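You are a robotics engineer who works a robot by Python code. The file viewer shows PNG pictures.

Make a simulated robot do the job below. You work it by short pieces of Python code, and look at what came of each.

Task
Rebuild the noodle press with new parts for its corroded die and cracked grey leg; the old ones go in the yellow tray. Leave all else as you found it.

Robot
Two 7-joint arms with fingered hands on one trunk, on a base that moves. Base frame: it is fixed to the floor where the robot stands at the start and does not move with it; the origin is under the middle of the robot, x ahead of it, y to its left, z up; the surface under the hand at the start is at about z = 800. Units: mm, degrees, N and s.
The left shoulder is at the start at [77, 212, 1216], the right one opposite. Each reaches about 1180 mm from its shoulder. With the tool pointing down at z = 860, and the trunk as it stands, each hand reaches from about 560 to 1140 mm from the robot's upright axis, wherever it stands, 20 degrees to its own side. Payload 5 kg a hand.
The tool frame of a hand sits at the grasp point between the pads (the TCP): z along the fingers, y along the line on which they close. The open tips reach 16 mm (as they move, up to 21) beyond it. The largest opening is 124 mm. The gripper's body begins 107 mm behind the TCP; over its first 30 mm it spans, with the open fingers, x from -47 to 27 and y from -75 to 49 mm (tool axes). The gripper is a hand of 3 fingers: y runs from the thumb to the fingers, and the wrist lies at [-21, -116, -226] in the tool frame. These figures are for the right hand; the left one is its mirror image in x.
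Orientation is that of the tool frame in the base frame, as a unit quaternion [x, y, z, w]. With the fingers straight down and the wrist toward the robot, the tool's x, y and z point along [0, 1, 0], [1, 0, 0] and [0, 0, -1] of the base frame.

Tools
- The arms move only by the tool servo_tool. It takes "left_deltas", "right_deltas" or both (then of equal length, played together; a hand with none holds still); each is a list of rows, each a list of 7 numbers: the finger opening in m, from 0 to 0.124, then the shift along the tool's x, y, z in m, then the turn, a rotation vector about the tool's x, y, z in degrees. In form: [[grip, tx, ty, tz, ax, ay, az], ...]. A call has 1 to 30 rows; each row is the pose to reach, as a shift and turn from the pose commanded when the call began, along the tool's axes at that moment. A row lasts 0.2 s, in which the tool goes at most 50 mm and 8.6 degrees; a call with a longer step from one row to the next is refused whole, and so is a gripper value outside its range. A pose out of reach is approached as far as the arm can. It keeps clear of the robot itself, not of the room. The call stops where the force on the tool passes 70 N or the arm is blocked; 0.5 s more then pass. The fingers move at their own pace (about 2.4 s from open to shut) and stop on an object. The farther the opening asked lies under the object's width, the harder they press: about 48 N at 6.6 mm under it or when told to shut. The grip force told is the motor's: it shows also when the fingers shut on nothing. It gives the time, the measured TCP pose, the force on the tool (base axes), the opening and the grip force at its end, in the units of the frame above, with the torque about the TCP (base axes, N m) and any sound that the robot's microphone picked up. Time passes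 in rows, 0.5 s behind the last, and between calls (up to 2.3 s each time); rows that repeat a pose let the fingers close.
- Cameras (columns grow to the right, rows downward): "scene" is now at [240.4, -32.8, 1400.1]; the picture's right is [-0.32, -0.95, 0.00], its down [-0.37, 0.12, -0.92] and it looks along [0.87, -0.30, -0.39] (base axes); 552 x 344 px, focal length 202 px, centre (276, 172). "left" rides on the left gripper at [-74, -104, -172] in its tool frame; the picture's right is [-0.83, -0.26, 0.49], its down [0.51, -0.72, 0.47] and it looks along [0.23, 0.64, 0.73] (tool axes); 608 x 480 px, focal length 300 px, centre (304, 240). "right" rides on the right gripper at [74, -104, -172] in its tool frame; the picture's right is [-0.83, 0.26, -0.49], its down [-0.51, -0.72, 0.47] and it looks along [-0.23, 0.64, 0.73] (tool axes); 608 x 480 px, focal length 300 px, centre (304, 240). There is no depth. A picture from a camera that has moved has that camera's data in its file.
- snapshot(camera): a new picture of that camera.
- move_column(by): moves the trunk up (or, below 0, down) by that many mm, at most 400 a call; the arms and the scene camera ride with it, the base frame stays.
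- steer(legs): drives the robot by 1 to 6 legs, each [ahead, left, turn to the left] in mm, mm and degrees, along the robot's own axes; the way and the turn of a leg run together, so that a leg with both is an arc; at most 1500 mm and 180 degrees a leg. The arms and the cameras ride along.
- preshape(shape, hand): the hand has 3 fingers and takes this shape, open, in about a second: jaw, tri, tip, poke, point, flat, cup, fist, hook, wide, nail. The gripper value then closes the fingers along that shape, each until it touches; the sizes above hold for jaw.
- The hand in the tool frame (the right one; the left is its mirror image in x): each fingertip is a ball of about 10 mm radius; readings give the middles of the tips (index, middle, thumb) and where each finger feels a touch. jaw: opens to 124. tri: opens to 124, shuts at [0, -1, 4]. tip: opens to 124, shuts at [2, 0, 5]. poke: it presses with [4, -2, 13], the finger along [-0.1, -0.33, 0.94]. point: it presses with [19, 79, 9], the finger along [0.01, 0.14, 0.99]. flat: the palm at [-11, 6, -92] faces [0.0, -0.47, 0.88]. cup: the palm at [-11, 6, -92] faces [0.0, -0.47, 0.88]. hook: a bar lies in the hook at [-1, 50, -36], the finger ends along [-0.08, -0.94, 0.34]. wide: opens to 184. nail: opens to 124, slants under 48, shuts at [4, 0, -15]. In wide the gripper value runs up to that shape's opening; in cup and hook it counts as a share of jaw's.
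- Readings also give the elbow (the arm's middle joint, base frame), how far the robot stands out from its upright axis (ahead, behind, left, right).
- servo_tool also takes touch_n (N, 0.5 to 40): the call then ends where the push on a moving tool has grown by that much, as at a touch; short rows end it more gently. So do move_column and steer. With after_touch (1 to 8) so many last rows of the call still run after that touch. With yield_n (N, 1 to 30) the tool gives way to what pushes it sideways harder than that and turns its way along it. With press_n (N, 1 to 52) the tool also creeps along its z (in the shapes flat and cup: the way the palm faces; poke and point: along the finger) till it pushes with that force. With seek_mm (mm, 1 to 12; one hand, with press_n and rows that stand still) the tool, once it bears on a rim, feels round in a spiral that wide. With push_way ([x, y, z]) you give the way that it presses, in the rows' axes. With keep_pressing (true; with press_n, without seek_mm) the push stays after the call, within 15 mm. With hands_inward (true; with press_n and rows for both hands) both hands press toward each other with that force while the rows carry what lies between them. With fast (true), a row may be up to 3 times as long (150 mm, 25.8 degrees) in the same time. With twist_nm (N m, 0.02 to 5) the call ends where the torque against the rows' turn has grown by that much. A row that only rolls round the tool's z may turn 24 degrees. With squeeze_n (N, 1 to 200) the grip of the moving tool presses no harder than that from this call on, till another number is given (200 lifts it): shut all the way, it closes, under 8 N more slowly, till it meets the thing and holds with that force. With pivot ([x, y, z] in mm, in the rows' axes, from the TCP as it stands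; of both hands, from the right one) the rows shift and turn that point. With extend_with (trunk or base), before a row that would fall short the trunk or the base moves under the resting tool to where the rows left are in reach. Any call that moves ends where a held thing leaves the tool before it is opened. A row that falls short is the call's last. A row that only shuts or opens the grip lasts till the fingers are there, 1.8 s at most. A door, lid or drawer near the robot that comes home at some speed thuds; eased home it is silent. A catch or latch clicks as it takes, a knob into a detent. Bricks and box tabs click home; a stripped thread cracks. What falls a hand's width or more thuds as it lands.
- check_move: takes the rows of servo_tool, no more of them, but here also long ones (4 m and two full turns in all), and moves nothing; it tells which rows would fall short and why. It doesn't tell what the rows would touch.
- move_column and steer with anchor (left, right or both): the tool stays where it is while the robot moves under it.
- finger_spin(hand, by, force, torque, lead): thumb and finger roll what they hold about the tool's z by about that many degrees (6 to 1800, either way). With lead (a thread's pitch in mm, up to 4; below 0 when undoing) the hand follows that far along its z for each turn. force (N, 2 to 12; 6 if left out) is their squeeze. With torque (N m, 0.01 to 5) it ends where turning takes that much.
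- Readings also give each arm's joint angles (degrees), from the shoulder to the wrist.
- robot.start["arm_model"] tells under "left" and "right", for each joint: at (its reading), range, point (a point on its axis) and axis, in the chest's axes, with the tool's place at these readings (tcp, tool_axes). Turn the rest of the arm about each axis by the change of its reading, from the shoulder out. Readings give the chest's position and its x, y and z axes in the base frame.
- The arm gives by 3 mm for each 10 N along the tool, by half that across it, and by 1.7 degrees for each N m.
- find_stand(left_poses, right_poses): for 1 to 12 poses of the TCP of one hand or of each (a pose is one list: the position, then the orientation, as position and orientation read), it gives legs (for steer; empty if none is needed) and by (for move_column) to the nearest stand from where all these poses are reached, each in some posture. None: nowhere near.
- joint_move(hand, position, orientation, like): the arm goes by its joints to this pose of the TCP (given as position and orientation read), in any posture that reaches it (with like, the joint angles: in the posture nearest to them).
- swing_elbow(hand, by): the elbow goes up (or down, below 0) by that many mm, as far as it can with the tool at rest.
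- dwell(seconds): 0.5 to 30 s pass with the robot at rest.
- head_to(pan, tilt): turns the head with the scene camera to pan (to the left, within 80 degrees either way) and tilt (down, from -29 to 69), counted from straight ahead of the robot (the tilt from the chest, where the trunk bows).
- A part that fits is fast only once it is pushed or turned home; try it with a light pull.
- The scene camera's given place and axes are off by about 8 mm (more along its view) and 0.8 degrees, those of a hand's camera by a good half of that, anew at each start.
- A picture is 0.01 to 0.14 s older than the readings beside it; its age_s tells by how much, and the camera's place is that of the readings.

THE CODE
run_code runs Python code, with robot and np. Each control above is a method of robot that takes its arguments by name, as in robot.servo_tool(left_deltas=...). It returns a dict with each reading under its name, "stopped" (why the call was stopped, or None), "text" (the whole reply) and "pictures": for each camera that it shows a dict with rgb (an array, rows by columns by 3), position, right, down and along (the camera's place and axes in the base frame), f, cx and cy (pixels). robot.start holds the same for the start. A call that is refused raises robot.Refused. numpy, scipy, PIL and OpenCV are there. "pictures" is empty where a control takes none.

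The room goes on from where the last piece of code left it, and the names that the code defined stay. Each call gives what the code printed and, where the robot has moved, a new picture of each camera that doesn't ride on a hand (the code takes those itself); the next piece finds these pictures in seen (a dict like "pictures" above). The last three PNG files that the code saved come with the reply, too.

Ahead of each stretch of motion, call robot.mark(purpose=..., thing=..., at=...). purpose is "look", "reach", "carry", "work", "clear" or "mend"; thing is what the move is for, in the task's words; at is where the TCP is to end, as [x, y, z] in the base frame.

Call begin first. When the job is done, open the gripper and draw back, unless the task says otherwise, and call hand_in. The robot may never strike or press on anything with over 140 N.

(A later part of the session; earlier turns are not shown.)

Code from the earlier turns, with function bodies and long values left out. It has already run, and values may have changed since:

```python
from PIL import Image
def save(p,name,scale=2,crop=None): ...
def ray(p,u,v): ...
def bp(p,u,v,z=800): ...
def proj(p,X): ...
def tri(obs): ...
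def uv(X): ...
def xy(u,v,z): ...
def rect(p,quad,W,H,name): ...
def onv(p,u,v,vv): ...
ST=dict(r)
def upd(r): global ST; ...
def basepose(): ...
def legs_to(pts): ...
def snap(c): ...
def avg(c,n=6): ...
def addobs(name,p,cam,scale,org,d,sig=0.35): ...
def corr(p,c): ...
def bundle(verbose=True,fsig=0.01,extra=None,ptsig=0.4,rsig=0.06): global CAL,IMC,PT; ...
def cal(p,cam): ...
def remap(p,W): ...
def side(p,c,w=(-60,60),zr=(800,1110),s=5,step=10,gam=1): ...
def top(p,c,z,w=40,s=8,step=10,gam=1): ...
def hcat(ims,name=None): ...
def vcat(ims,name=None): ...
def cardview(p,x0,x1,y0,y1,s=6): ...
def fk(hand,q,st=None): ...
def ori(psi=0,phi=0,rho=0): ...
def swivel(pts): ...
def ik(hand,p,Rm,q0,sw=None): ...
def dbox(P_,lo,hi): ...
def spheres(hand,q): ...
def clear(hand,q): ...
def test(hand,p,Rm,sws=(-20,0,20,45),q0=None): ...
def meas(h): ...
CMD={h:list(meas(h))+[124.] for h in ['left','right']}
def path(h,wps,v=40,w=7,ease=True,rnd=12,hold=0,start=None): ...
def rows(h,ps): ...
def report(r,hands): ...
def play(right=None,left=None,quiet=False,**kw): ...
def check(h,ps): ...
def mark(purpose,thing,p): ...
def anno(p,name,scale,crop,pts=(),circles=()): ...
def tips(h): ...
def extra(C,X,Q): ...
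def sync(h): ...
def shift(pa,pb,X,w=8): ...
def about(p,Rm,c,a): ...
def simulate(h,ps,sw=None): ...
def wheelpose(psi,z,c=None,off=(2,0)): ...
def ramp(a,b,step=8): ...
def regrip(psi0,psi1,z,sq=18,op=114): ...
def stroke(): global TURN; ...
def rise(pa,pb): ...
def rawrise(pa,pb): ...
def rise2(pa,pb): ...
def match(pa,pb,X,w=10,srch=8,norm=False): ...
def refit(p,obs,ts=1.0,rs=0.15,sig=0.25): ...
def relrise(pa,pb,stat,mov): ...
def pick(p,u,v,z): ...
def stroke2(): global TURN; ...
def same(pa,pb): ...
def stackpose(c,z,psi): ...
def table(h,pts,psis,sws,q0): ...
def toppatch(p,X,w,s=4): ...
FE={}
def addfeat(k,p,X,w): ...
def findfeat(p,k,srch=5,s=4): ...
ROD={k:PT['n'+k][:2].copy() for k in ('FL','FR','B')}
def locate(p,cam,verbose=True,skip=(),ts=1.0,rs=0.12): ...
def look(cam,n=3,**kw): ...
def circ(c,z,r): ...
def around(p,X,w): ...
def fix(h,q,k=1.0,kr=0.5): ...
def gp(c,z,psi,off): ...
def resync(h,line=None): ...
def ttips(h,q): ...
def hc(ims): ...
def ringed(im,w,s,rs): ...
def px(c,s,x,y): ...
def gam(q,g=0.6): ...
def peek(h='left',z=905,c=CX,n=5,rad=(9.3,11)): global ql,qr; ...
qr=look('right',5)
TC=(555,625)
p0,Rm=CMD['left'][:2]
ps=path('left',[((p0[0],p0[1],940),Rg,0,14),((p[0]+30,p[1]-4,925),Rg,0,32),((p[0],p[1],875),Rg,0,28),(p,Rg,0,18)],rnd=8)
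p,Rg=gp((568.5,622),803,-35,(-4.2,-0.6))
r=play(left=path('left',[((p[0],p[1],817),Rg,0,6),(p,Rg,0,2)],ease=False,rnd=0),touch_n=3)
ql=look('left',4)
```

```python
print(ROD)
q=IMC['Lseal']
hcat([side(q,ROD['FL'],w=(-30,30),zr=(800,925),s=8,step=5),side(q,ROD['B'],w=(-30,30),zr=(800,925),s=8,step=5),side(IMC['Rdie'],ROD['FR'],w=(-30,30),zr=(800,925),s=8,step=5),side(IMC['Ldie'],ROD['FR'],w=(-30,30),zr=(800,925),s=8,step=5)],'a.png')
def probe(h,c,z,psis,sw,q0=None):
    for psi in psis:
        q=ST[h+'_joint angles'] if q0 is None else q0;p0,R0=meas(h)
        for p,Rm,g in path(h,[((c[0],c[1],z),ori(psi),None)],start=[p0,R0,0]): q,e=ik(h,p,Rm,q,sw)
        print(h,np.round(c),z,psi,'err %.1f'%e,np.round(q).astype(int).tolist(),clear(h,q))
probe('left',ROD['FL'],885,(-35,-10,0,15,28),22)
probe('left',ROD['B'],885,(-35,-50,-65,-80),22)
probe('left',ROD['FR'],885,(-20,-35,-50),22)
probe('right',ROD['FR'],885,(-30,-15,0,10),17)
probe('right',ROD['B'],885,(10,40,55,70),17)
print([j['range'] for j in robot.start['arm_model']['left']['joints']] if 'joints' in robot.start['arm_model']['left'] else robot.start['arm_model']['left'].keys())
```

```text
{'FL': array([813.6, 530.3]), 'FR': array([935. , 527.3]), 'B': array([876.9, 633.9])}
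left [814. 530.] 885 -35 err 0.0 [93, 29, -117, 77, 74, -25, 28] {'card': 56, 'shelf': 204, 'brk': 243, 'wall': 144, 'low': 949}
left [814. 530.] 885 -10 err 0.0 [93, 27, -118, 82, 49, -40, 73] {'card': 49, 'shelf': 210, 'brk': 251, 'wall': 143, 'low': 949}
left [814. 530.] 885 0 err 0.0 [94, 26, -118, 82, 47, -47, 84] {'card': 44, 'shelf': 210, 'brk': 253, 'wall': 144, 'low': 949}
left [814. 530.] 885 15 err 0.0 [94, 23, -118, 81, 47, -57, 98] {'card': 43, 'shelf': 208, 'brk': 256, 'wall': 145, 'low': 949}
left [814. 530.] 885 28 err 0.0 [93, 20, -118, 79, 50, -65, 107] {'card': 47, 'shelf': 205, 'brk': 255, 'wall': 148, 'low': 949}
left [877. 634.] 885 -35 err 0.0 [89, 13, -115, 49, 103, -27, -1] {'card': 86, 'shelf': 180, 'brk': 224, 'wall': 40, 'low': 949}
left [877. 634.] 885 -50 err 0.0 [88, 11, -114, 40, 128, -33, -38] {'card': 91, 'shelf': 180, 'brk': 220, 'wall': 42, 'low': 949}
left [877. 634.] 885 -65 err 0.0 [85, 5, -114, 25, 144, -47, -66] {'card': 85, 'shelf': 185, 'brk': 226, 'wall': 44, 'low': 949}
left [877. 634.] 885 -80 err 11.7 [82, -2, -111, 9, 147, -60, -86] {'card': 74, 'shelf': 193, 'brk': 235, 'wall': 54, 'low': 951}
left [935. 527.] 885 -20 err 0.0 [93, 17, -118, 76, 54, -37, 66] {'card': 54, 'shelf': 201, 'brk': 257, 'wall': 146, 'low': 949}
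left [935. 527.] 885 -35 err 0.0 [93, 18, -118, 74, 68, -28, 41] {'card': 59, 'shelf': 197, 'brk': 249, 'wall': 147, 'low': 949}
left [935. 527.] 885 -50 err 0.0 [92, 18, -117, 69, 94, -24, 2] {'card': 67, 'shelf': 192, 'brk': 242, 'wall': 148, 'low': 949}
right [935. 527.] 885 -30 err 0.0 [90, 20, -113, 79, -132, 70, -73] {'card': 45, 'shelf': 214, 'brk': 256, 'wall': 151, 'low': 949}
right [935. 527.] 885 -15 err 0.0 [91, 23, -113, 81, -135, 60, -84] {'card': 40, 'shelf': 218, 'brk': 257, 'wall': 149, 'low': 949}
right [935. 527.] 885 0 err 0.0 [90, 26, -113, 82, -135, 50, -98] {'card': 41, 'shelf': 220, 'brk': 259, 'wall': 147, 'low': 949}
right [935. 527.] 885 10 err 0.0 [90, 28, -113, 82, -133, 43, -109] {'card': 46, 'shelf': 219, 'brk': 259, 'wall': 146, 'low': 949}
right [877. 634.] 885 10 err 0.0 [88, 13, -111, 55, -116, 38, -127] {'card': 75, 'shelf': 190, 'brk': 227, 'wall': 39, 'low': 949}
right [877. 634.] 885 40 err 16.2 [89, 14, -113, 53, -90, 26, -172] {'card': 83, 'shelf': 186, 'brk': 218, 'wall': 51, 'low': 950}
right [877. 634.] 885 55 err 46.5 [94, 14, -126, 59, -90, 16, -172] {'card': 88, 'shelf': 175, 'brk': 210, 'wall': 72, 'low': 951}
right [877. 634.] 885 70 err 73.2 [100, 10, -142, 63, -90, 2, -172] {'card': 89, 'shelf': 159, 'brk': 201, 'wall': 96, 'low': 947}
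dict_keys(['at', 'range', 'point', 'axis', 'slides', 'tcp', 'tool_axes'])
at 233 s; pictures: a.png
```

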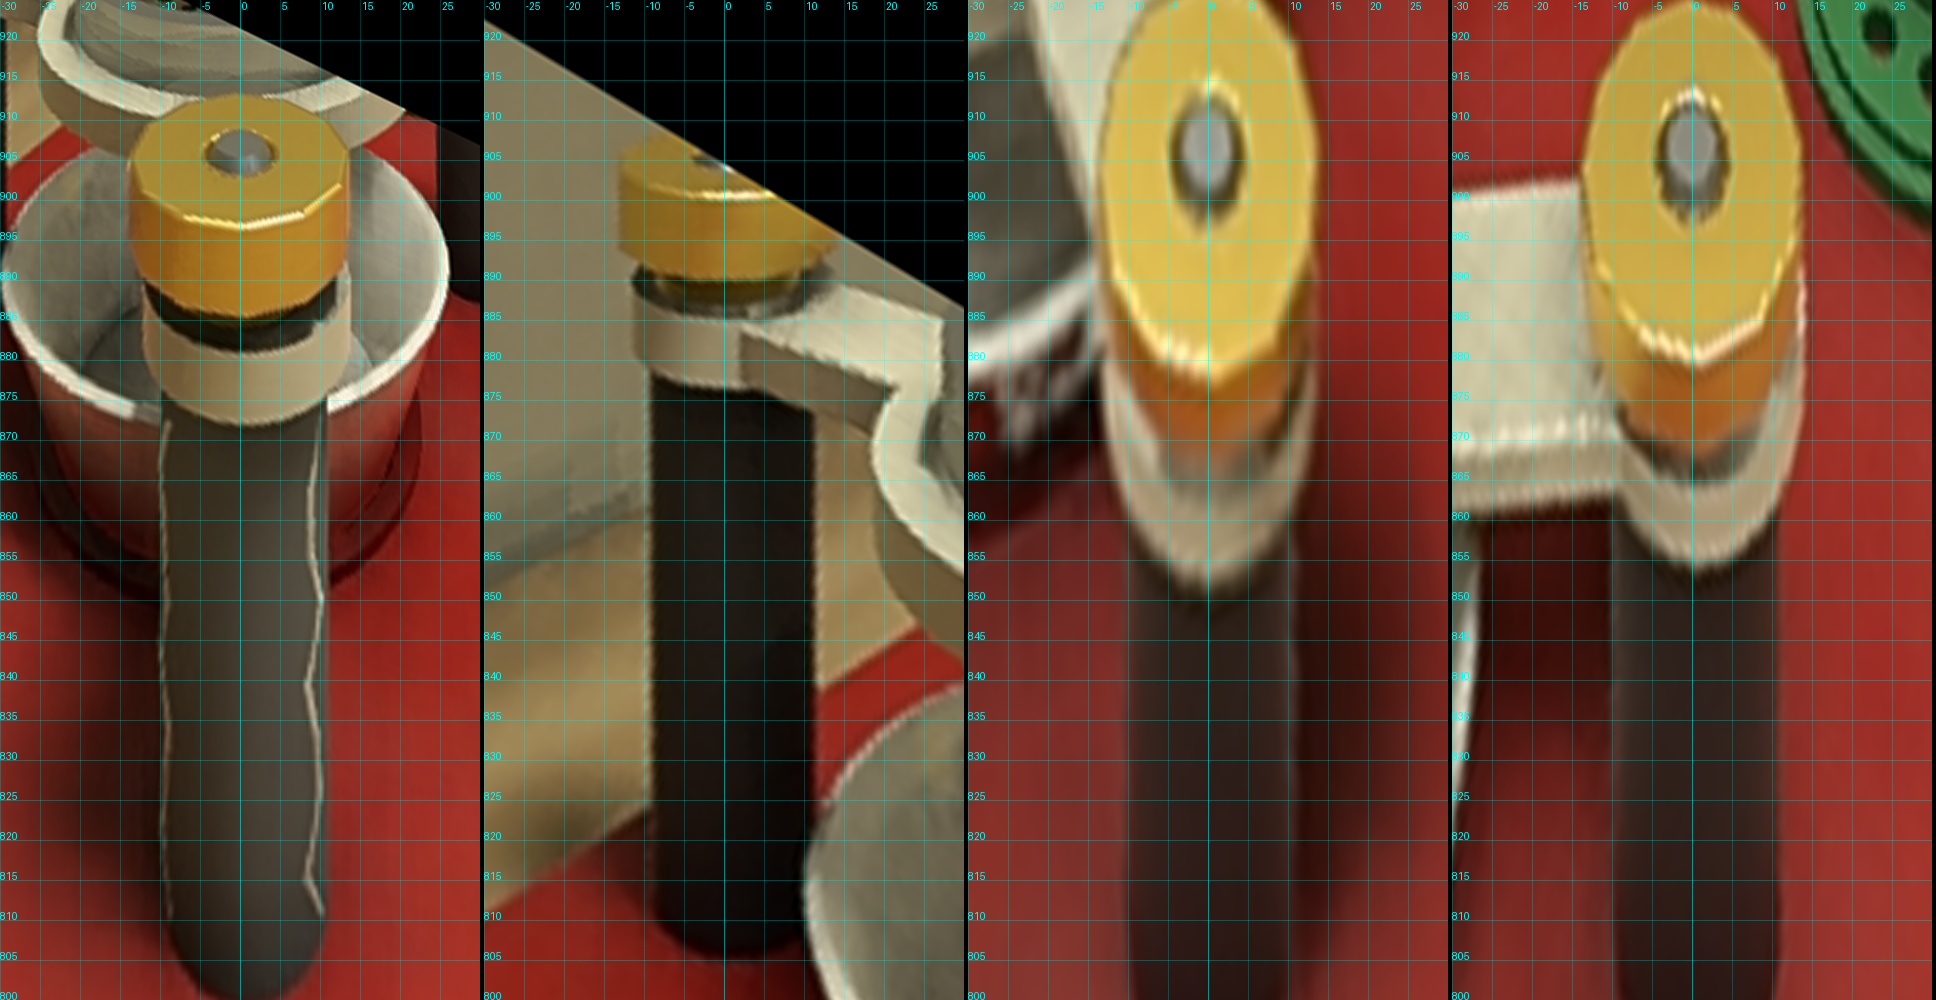

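```python
for c in [(600,490),(650,500),(700,510),(745,545),(660,635),(805,625)]:
    probe('left',c,815 if c[0]<780 else 825,(-20,-35,-50),10)
print(np.round(robot.start['arm_model']['left']['range']).tolist())
```

```text
left [600 490] 815 -20 err 0.0 [75, 48, -97, 81, 58, -30, 31] {'card': 43, 'shelf': 321, 'brk': 361, 'wall': 183, 'low': 879}
left [600 490] 815 -35 err 0.0 [74, 48, -96, 76, 84, -27, -7] {'card': 69, 'shelf': 314, 'brk': 364, 'wall': 184, 'low': 879}
left [600 490] 815 -50 err 0.0 [75, 46, -96, 70, 108, -32, -41] {'card': 82, 'shelf': 304, 'brk': 347, 'wall': 186, 'low': 879}
left [650 500] 815 -20 err 0.0 [76, 44, -100, 81, 54, -31, 37] {'card': 28, 'shelf': 311, 'brk': 349, 'wall': 173, 'low': 879}
left [650 500] 815 -35 err 0.0 [76, 44, -99, 76, 79, -27, 2] {'card': 49, 'shelf': 306, 'brk': 348, 'wall': 174, 'low': 879}
left [650 500] 815 -50 err 0.0 [76, 42, -98, 71, 104, -31, -35] {'card': 66, 'shelf': 297, 'brk': 340, 'wall': 176, 'low': 879}
left [700 510] 815 -20 err 0.0 [78, 40, -102, 79, 51, -32, 43] {'card': -6, 'shelf': 301, 'brk': 338, 'wall': 163, 'low': 879}
left [700 510] 815 -35 err 0.0 [77, 40, -100, 75, 74, -27, 9] {'card': 16, 'shelf': 296, 'brk': 333, 'wall': 164, 'low': 879}
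left [700 510] 815 -50 err 0.0 [77, 38, -100, 70, 101, -30, -29] {'card': 32, 'shelf': 288, 'brk': 325, 'wall': 166, 'low': 879}
left [745 545] 815 -20 err 0.0 [79, 33, -103, 72, 55, -32, 42] {'card': -14, 'shelf': 283, 'brk': 318, 'wall': 128, 'low': 879}
left [745 545] 815 -35 err 0.0 [79, 33, -102, 68, 78, -27, 7] {'card': 1, 'shelf': 279, 'brk': 313, 'wall': 129, 'low': 879}
left [745 545] 815 -50 err 0.0 [78, 31, -101, 62, 104, -30, -30] {'card': 18, 'shelf': 272, 'brk': 305, 'wall': 131, 'low': 879}
left [660 635] 815 -20 err 0.0 [78, 27, -99, 48, 86, -28, 4] {'card': 41, 'shelf': 262, 'brk': 282, 'wall': 38, 'low': 879}
left [660 635] 815 -35 err 0.0 [78, 25, -98, 40, 113, -32, -34] {'card': 50, 'shelf': 259, 'brk': 273, 'wall': 39, 'low': 879}
left [660 635] 815 -50 err 0.0 [77, 19, -98, 25, 131, -44, -65] {'card': 46, 'shelf': 256, 'brk': 252, 'wall': 41, 'low': 879}
left [805 625] 825 -20 err 0.0 [80, 19, -103, 52, 70, -31, 28] {'card': 20, 'shelf': 250, 'brk': 281, 'wall': 48, 'low': 889}
left [805 625] 825 -35 err 0.0 [80, 19, -102, 47, 96, -29, -9] {'card': 24, 'shelf': 247, 'brk': 276, 'wall': 49, 'low': 889}
left [805 625] 825 -50 err 0.0 [79, 15, -101, 37, 120, -36, -45] {'card': 27, 'shelf': 244, 'brk': 268, 'wall': 51, 'low': 889}
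[[-66.0, 170.0], [-23.0, 147.0], [-147.0, 147.0], [2.0, 144.0], [-164.0, 164.0], [-115.0, 115.0], [-172.0, 172.0]]
at 233 s; pictures: none, as the robot has not moved
```

```python
p,Rm=CMD['left'][:2]
mark('clear','corroded die',p+[0,0,40])
r=play(left=[(p-[0,0,1],Rm,12),(p-[0,0,1],Rm,20),(p,Rm,20)],quiet=True)
NUTOFF=(-3.8,-0.3)
pg,Rg=gp(ROD['FL'],906,15,NUTOFF)
mark('reach','brass nut on the grey leg',(pg[0],pg[1],884.5))
ps=path('left',[(p+[0,0,40],Rm,20,16),((640,590,920),ori(-25),30,36),((pg[0],pg[1],926),Rg,40,36),(pg,Rg,40,12)],rnd=8,hold=1)
simulate('left',ps,sw=15)
r=play(left=ps)
peek(z=905,c=ROD['FL'])
```

```text
left n 16 worst {'card': 50, 'shelf': 191, 'brk': 218, 'wall': 49, 'low': 881} ikerr 0.0 qend [  91.   26. -111.   83.   45.  -62.   93.]
t 237.9 stopped None
  > left joints allow a turn about the tool's z of: [50.0, -110.0]
left pos [809.8 529.4 907.6] -cmd [-0.1 -0.2  1.6] rot [0.1, -0.21, 0.07] F [-0.4 -0.1  0.1] T [-0.0, -0.01, -0.01] gap 39.7 grip 0.0
   tips [[-4.9, 30.4, -13.8], [12.0, -3.3, -56.8], [-3.3, -30.8, -16.1]] q [92, 26, -112, 84, 46, -61, 94] sw 16 {'card': 51, 'shelf': 206, 'brk': 253, 'wall': 147, 'low': 972} chest [ 882.3 -284.4 1379.9]
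locate left 5 res 0.16 tcp corr [-0.8 -1.6  0.7] rot [-0.05, 0.03, -0.03]
locate right 13 res 0.10 tcp corr [ 0.9 -0.6 -0.5] rot [-0.07, 0.03, -0.05]
true [809.1 527.8 908.3] cmd [809.9 529.6 906. ] tips [805.8 558.4 922.2] [820.2 498.9 924.4] mid [813.  528.7 923.3]
touch [[-2.9, 6.4, -11.7], None, [-3.2, -7.1, -14.0]] [array([810.1, 534.7, 920. ]), None, array([813.9, 521.8, 922.3])]
at 238 s; pictures: scene, a.png
```

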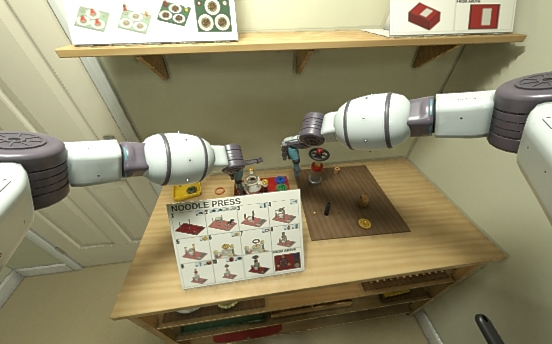

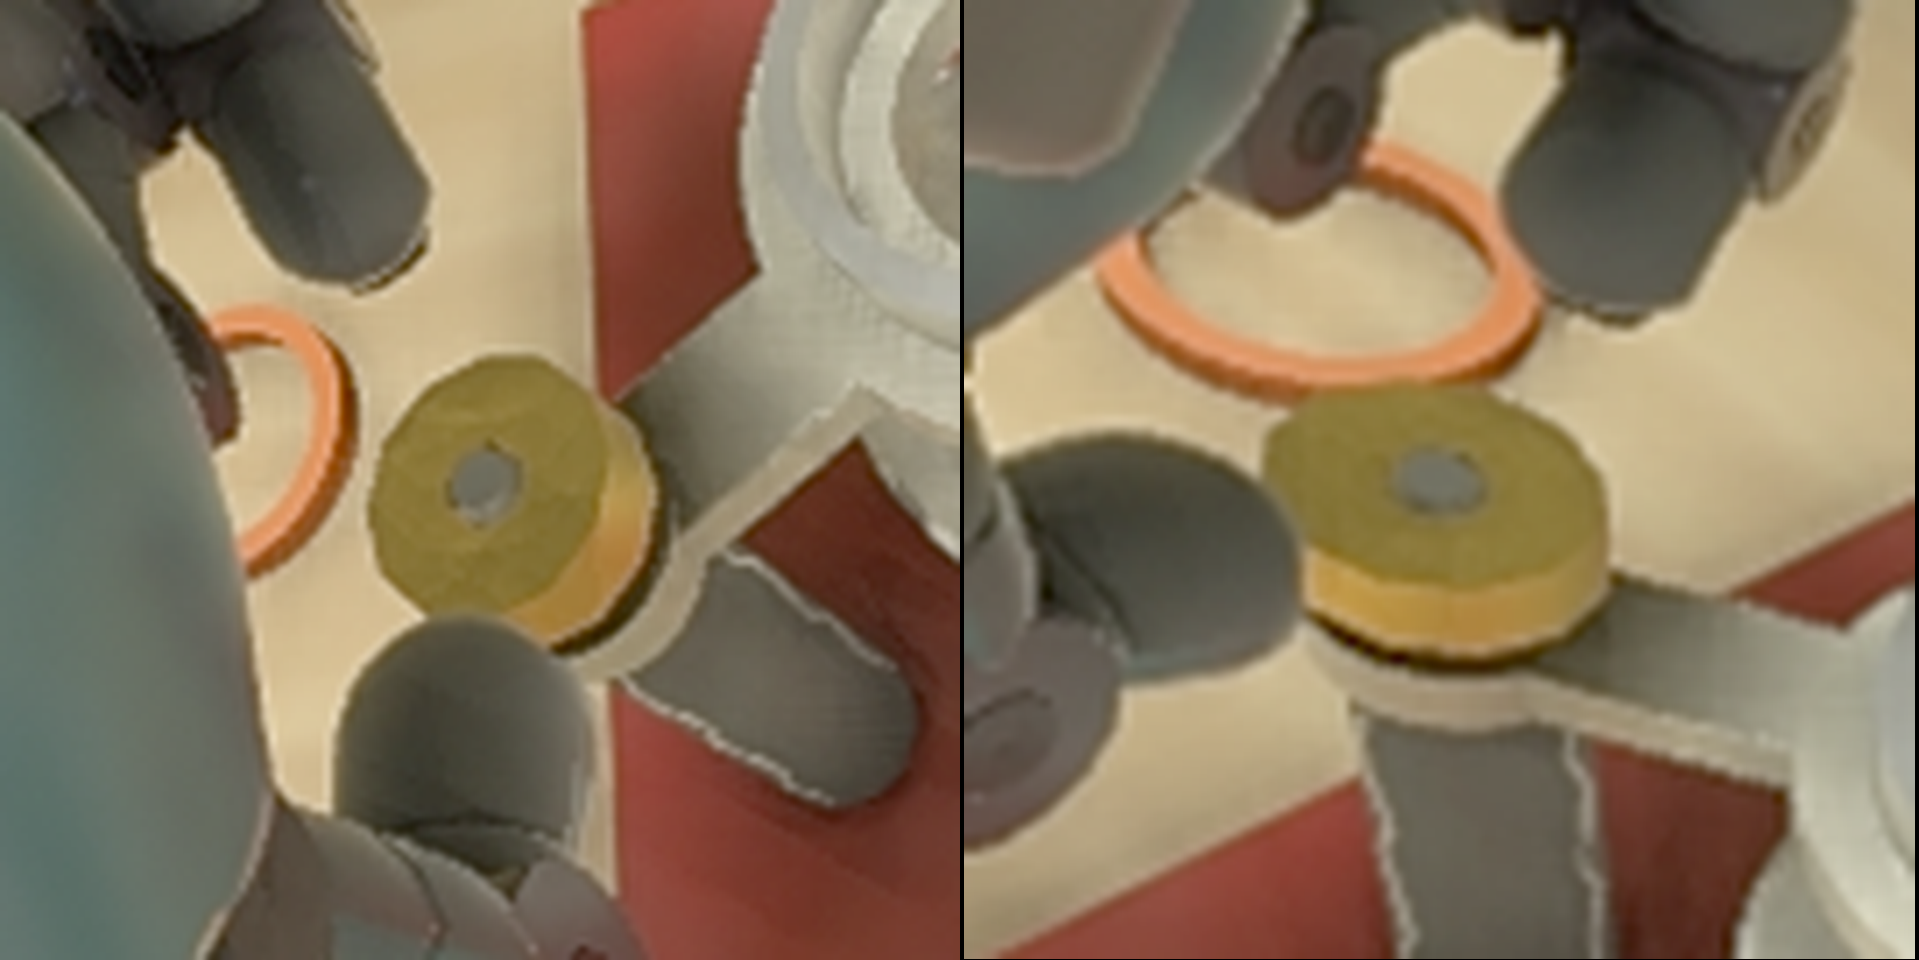

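```python
IMC['LnutFL']=ql;IMC['RnutFL']=qr
cs={'FLc':(779,476),'BLc':(785,656),'FRc':(1055,469),'BRc':(1060,649)}
vcat([hc([top(q,c,812.5,w=20,s=10,step=5) for c in cs.values()]) for q in (IMC['Ldie'],IMC['Rdie'],ql,)],'a.png')
```

```text
at 238 s; pictures: a.png
```

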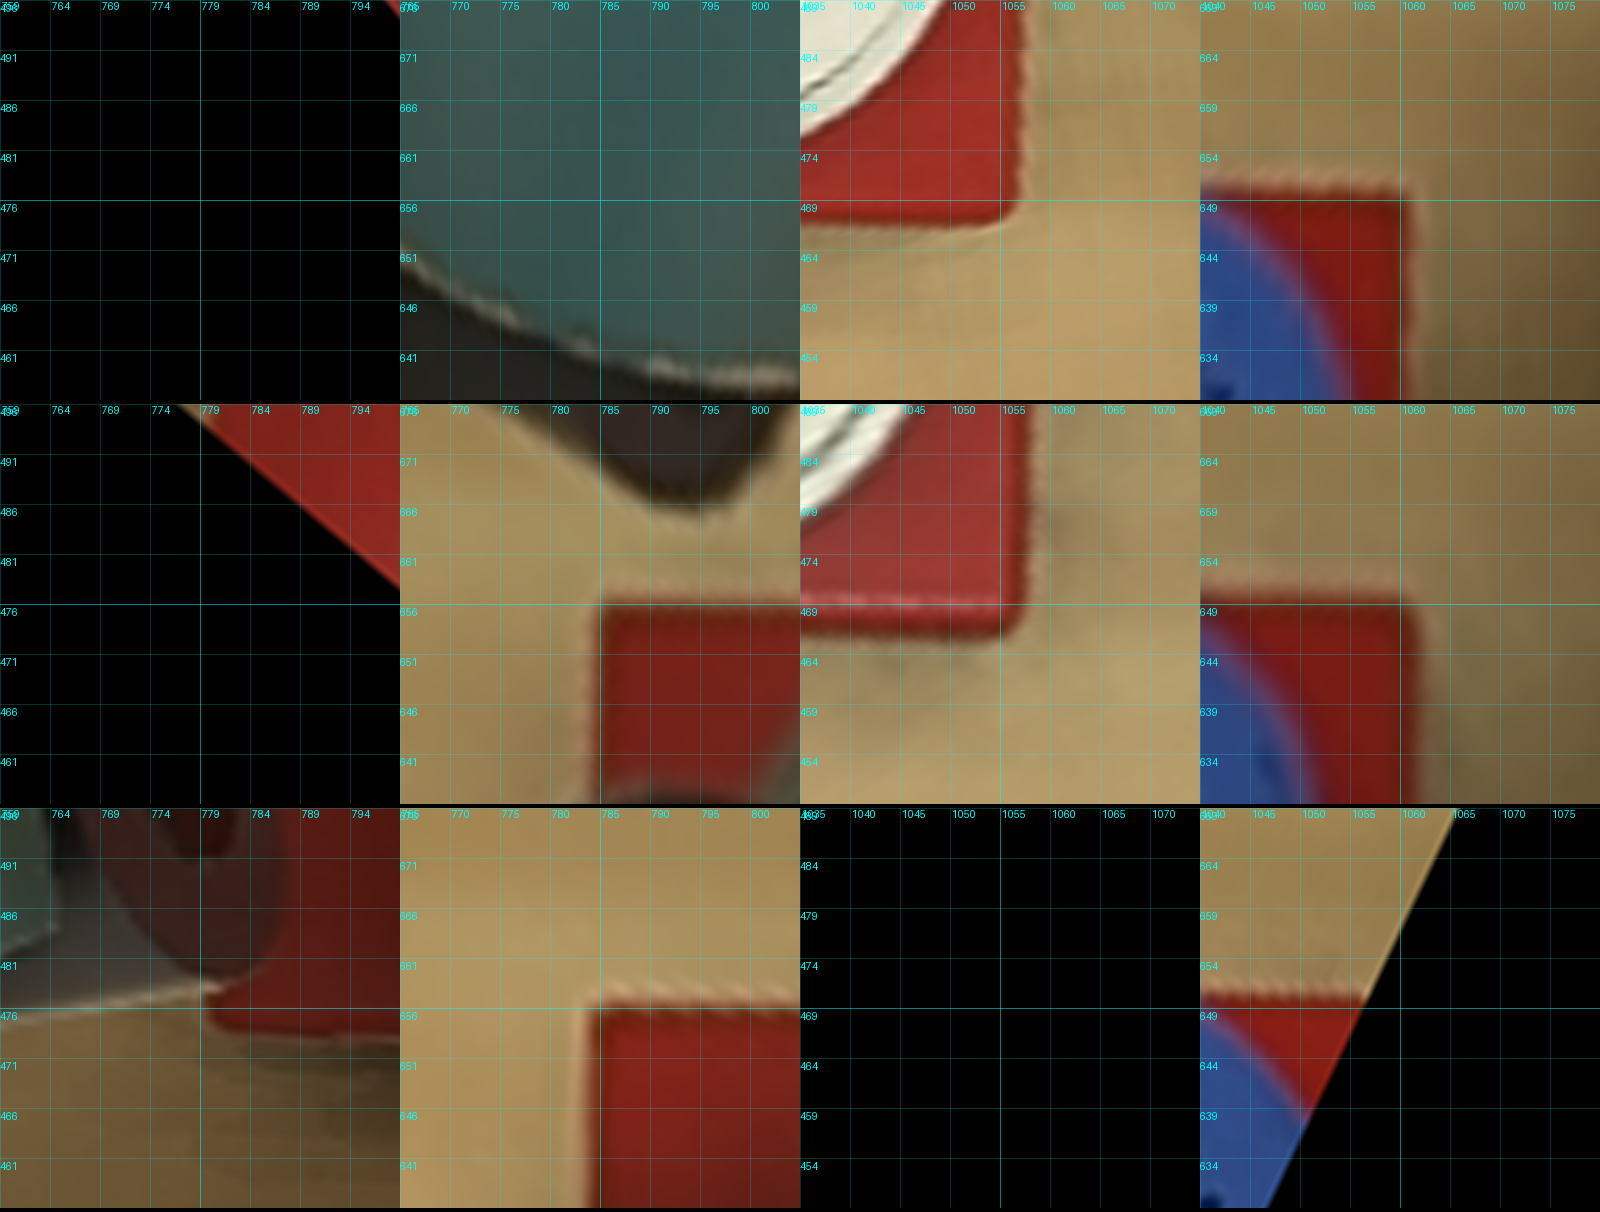

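```python
addfeat('BLc',IMC['Rdie'],(784.2,656.3,812.5),8);addfeat('BRc',IMC['Rdie'],(1061.5,649.8,812.5),6)
NUTFE={k:FE[k] for k in ('nFLt','nFRt','nBt')}
fix('left',ql)
pg,Rg=gp(ROD['FL'],884.5,15,NUTOFF)
mark('reach','brass nut on the grey leg',pg)
r=play(left=path('left',[((pg[0],pg[1],896),Rg,38,7),(pg,Rg,34,5)],rnd=0,hold=1))
peek(z=900,c=ROD['FL']);IMC['LnutFL0']=ql;IMC['RnutFL0']=qr
```

```text
t 239.4 stopped None
  > left joints allow a turn about the tool's z of: [50.0, -110.0]
left pos [810.4 529.3 883.3] -cmd [ 0.5 -0.3 -1.2] rot [-0.01, -0.26, 0.07] F [0.7 1.  0. ] T [0.01, -0.02, 0.01] gap 34.7 grip 0.1
   tips [[-4.2, 26.5, -14.4], [12.0, -3.3, -56.8], [-2.5, -28.1, -16.8]] q [89, 25, -112, 82, 44, -60, 94] sw 15 {'card': 37, 'shelf': 224, 'brk': 269, 'wall': 146, 'low': 947} chest [ 882.1 -284.3 1379.9]
locate left 5 res 0.18 tcp corr [-0.7  0.3  0.3] rot [0.02, 0.04, 0.04]
locate right 14 res 0.15 tcp corr [ 0.9 -0.5 -0.4] rot [-0.1, 0.04, -0.06]
true [809.6 529.6 883.6] cmd [809.9 529.6 884.5] tips [806.7 556.3 898. ] [819.3 503.1 900.4] mid [813.  529.7 899.2]
touch [[-2.9, 6.4, -11.7], None, [-3.2, -7.1, -14.0]] [array([810.7, 536.5, 895.3]), None, array([814.5, 523.6, 897.6])]
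at 239 s; pictures: scene, a.png
```

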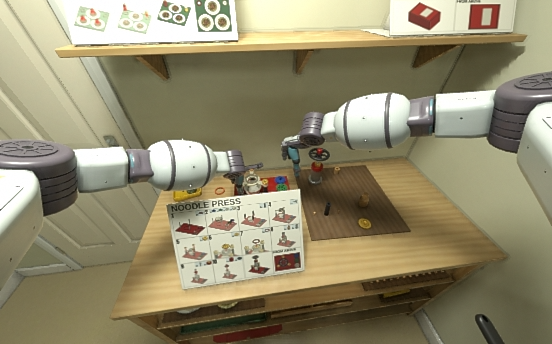

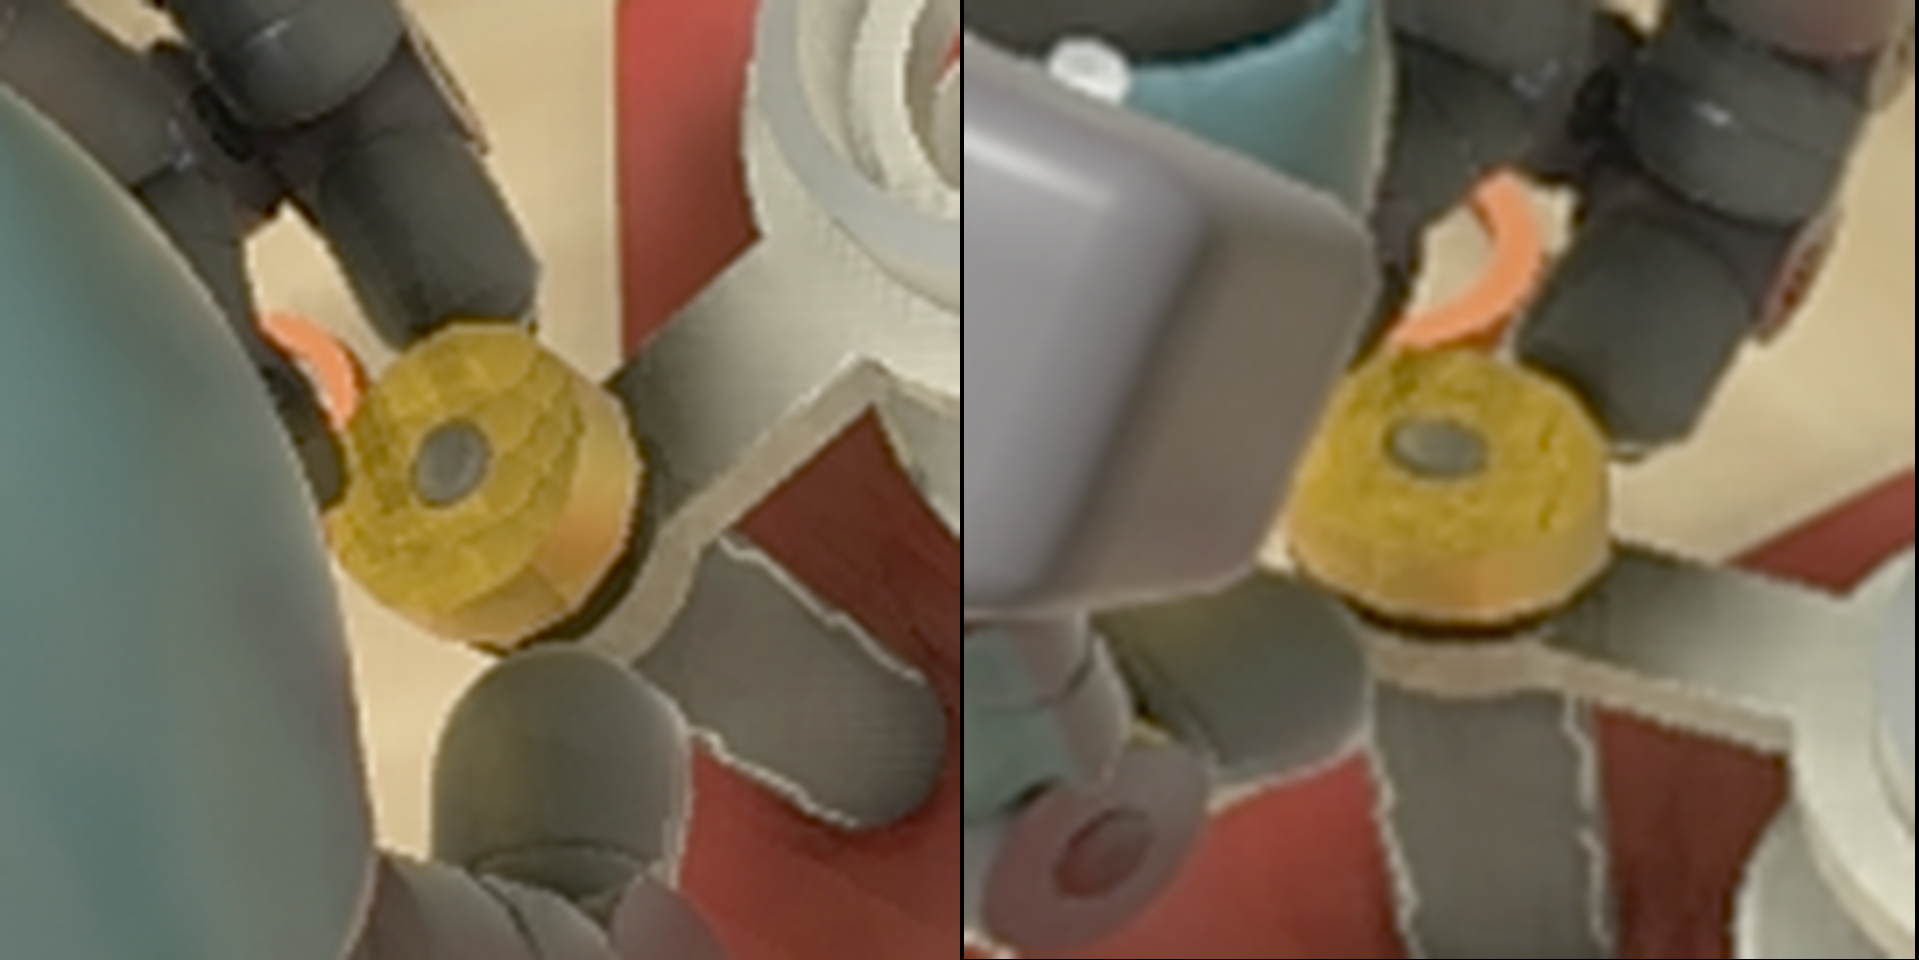

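```python
FE.pop('nFLt',None)
mark('work','brass nut on the grey leg',CMD['left'][0]+[0,0,2])
r=upd(robot.finger_spin(hand='left',by=-360,force=8,lead=-1.5));report(r,['left'])
peek(z=900,c=ROD['FL'])
```

```text
t 306.5 stopped the grip shut on nothing
  > left_mean force: [0.11, 0.0, 0.13]
  > right_mean force: [-0.06, -0.04, -0.03]
  > fingers rolled: -270.0
  > strokes: 4
  > stopped: the grip shut on nothing
left pos [812.9 532.3 908.1] -cmd [ 3.   2.7 23.6] rot [-2.56, 1.87, -30.53] F [-0.2  0.2  0.3] T [0.01, -0.01, -0.01] gap 71.2 grip 8.3
   tips [[-1.0, 54.8, 7.0], [13.6, -2.8, -71.1], [-4.9, -5.7, -19.4]] q [73, 30, -80, 82, 45, -57, 43] sw -11 {'card': 17, 'shelf': 238, 'brk': 286, 'wall': 139, 'low': 972} chest [ 881.8 -283.7 1379.7]
locate left 11 res 0.67 tcp corr [ 0.7 -0.7 -0.6] rot [0.13, 0.09, -0.02]
locate right 14 res 0.09 tcp corr [ 1.  -0.5 -0.6] rot [-0.06, 0.01, -0.05]
true [813.6 531.6 907.5] cmd [809.9 529.6 884.5] tips [828.9 583.8 898. ] [817.6 525.4 926.9] mid [823.3 554.6 912.5]
touch [[-2.9, 6.4, -11.7], None, [-3.2, -7.1, -14.0]] [array([818.6, 537.3, 918.8]), None, array([815.4, 524.3, 921.7])]
at 308 s; pictures: scene, a.png
```

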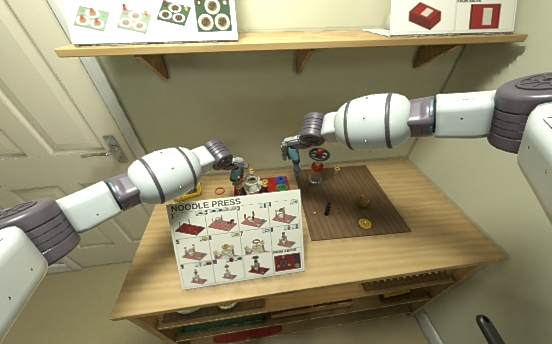

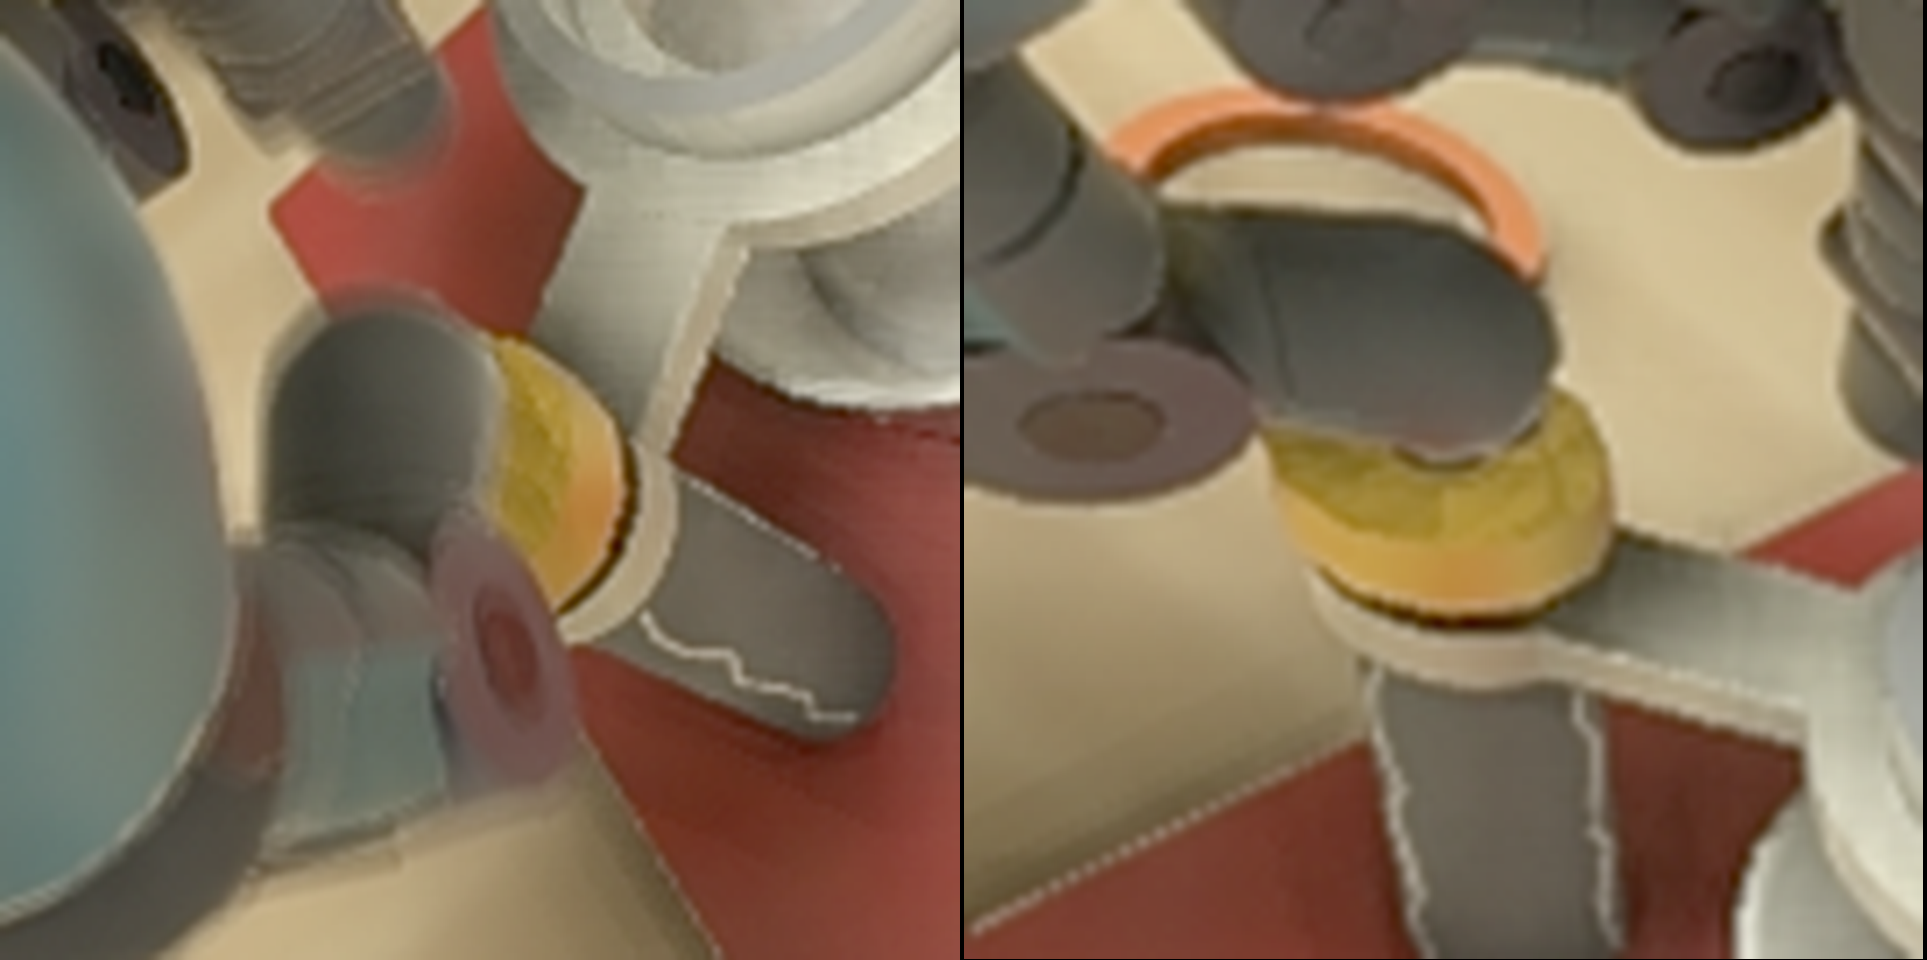

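```python
print(r['text'])
sc=cal(avg('scene',4),'scene');ql=look('left',2);qr=look('right',3)
s7=IMC['S7']
vcat([hc([Image.fromarray(s7['rgb']).crop((130,130,360,310)).resize((920,720),Image.LANCZOS),Image.fromarray(sc['rgb']).crop((130,130,360,310)).resize((920,720),Image.LANCZOS)]),hc([Image.fromarray(ql['rgb']).resize((912,720)),Image.fromarray(qr['rgb']).resize((912,720))])],'a.png')
hcat([side(IMC['RnutFL'],ROD['FL'],w=(-25,25),zr=(860,930),s=12,step=5),side(IMC['RnutFL0'],ROD['FL'],w=(-25,25),zr=(860,930),s=12,step=5),side(qr,ROD['FL'],w=(-25,25),zr=(860,930),s=12,step=5)],'b.png')
```

```text
time_s: 306.5
left_position: [970.7, -43.8, 908.1]
left_orientation: [0.433, 0.901, -0.013, -0.024]
left_wrist_force: [0.0, 0.3, 0.3]
left_mean force: [0.11, 0.0, 0.13]
left_wrist_torque: [0.0, -0.01, -0.01]
left_finger_gap: 71.2
left_grasp_force: 8.3
left_shape: nail
left_fingertips: [[-1.0, 54.8, 7.0], [13.6, -2.8, -71.1], [-4.9, -5.7, -19.4]]
left_joint angles: [72.7, 30.5, -80.4, 81.6, 45.2, -57.3, 42.6]
left_elbow: [444.3, -161.1, 1200.9]
right_position: [1149.8, -200.2, 1000.6]
right_orientation: [0.227, 0.974, 0.0, -0.002]
right_wrist_force: [-0.4, -0.2, -1.0]
right_mean force: [-0.06, -0.04, -0.03]
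right_wrist_torque: [-0.01, 0.01, 0.03]
right_finger_gap: 100.3
right_grasp_force: 0.2
right_shape: jaw
right_fingertips: [[8.5, 59.8, 5.3], [-15.8, 60.1, 5.1], [0.1, -61.9, 2.0]]
right_joint angles: [101.3, 42.2, -113.7, 94.1, -123.1, 44.7, -118.5]
right_elbow: [1191.7, -719.9, 1385.4]
trunk travel left (down, up): [-560.0, 3.0]
robot x, y, heading: [556.8, -730.4, 54.3]
stands out: [875.0, 260.0, 512.0, 602.0]
chest position: [549.3, -745.9, 1379.7]
chest axes: [[0.5783, 0.8051, -0.1323], [-0.8122, 0.5834, 0.0], [0.0772, 0.1074, 0.9912]]
head pan, tilt: [-8.1, 40.0]
fingers rolled: -270.0
strokes: 4
stopped: the grip shut on nothing
locate left 11 res 0.64 tcp corr [ 0.7 -0.7 -0.6] rot [0.13, 0.09, -0.02]
locate right 14 res 0.09 tcp corr [ 1.  -0.5 -0.6] rot [-0.06, 0.01, -0.05]
at 312 s; pictures: a.png, b.png
```

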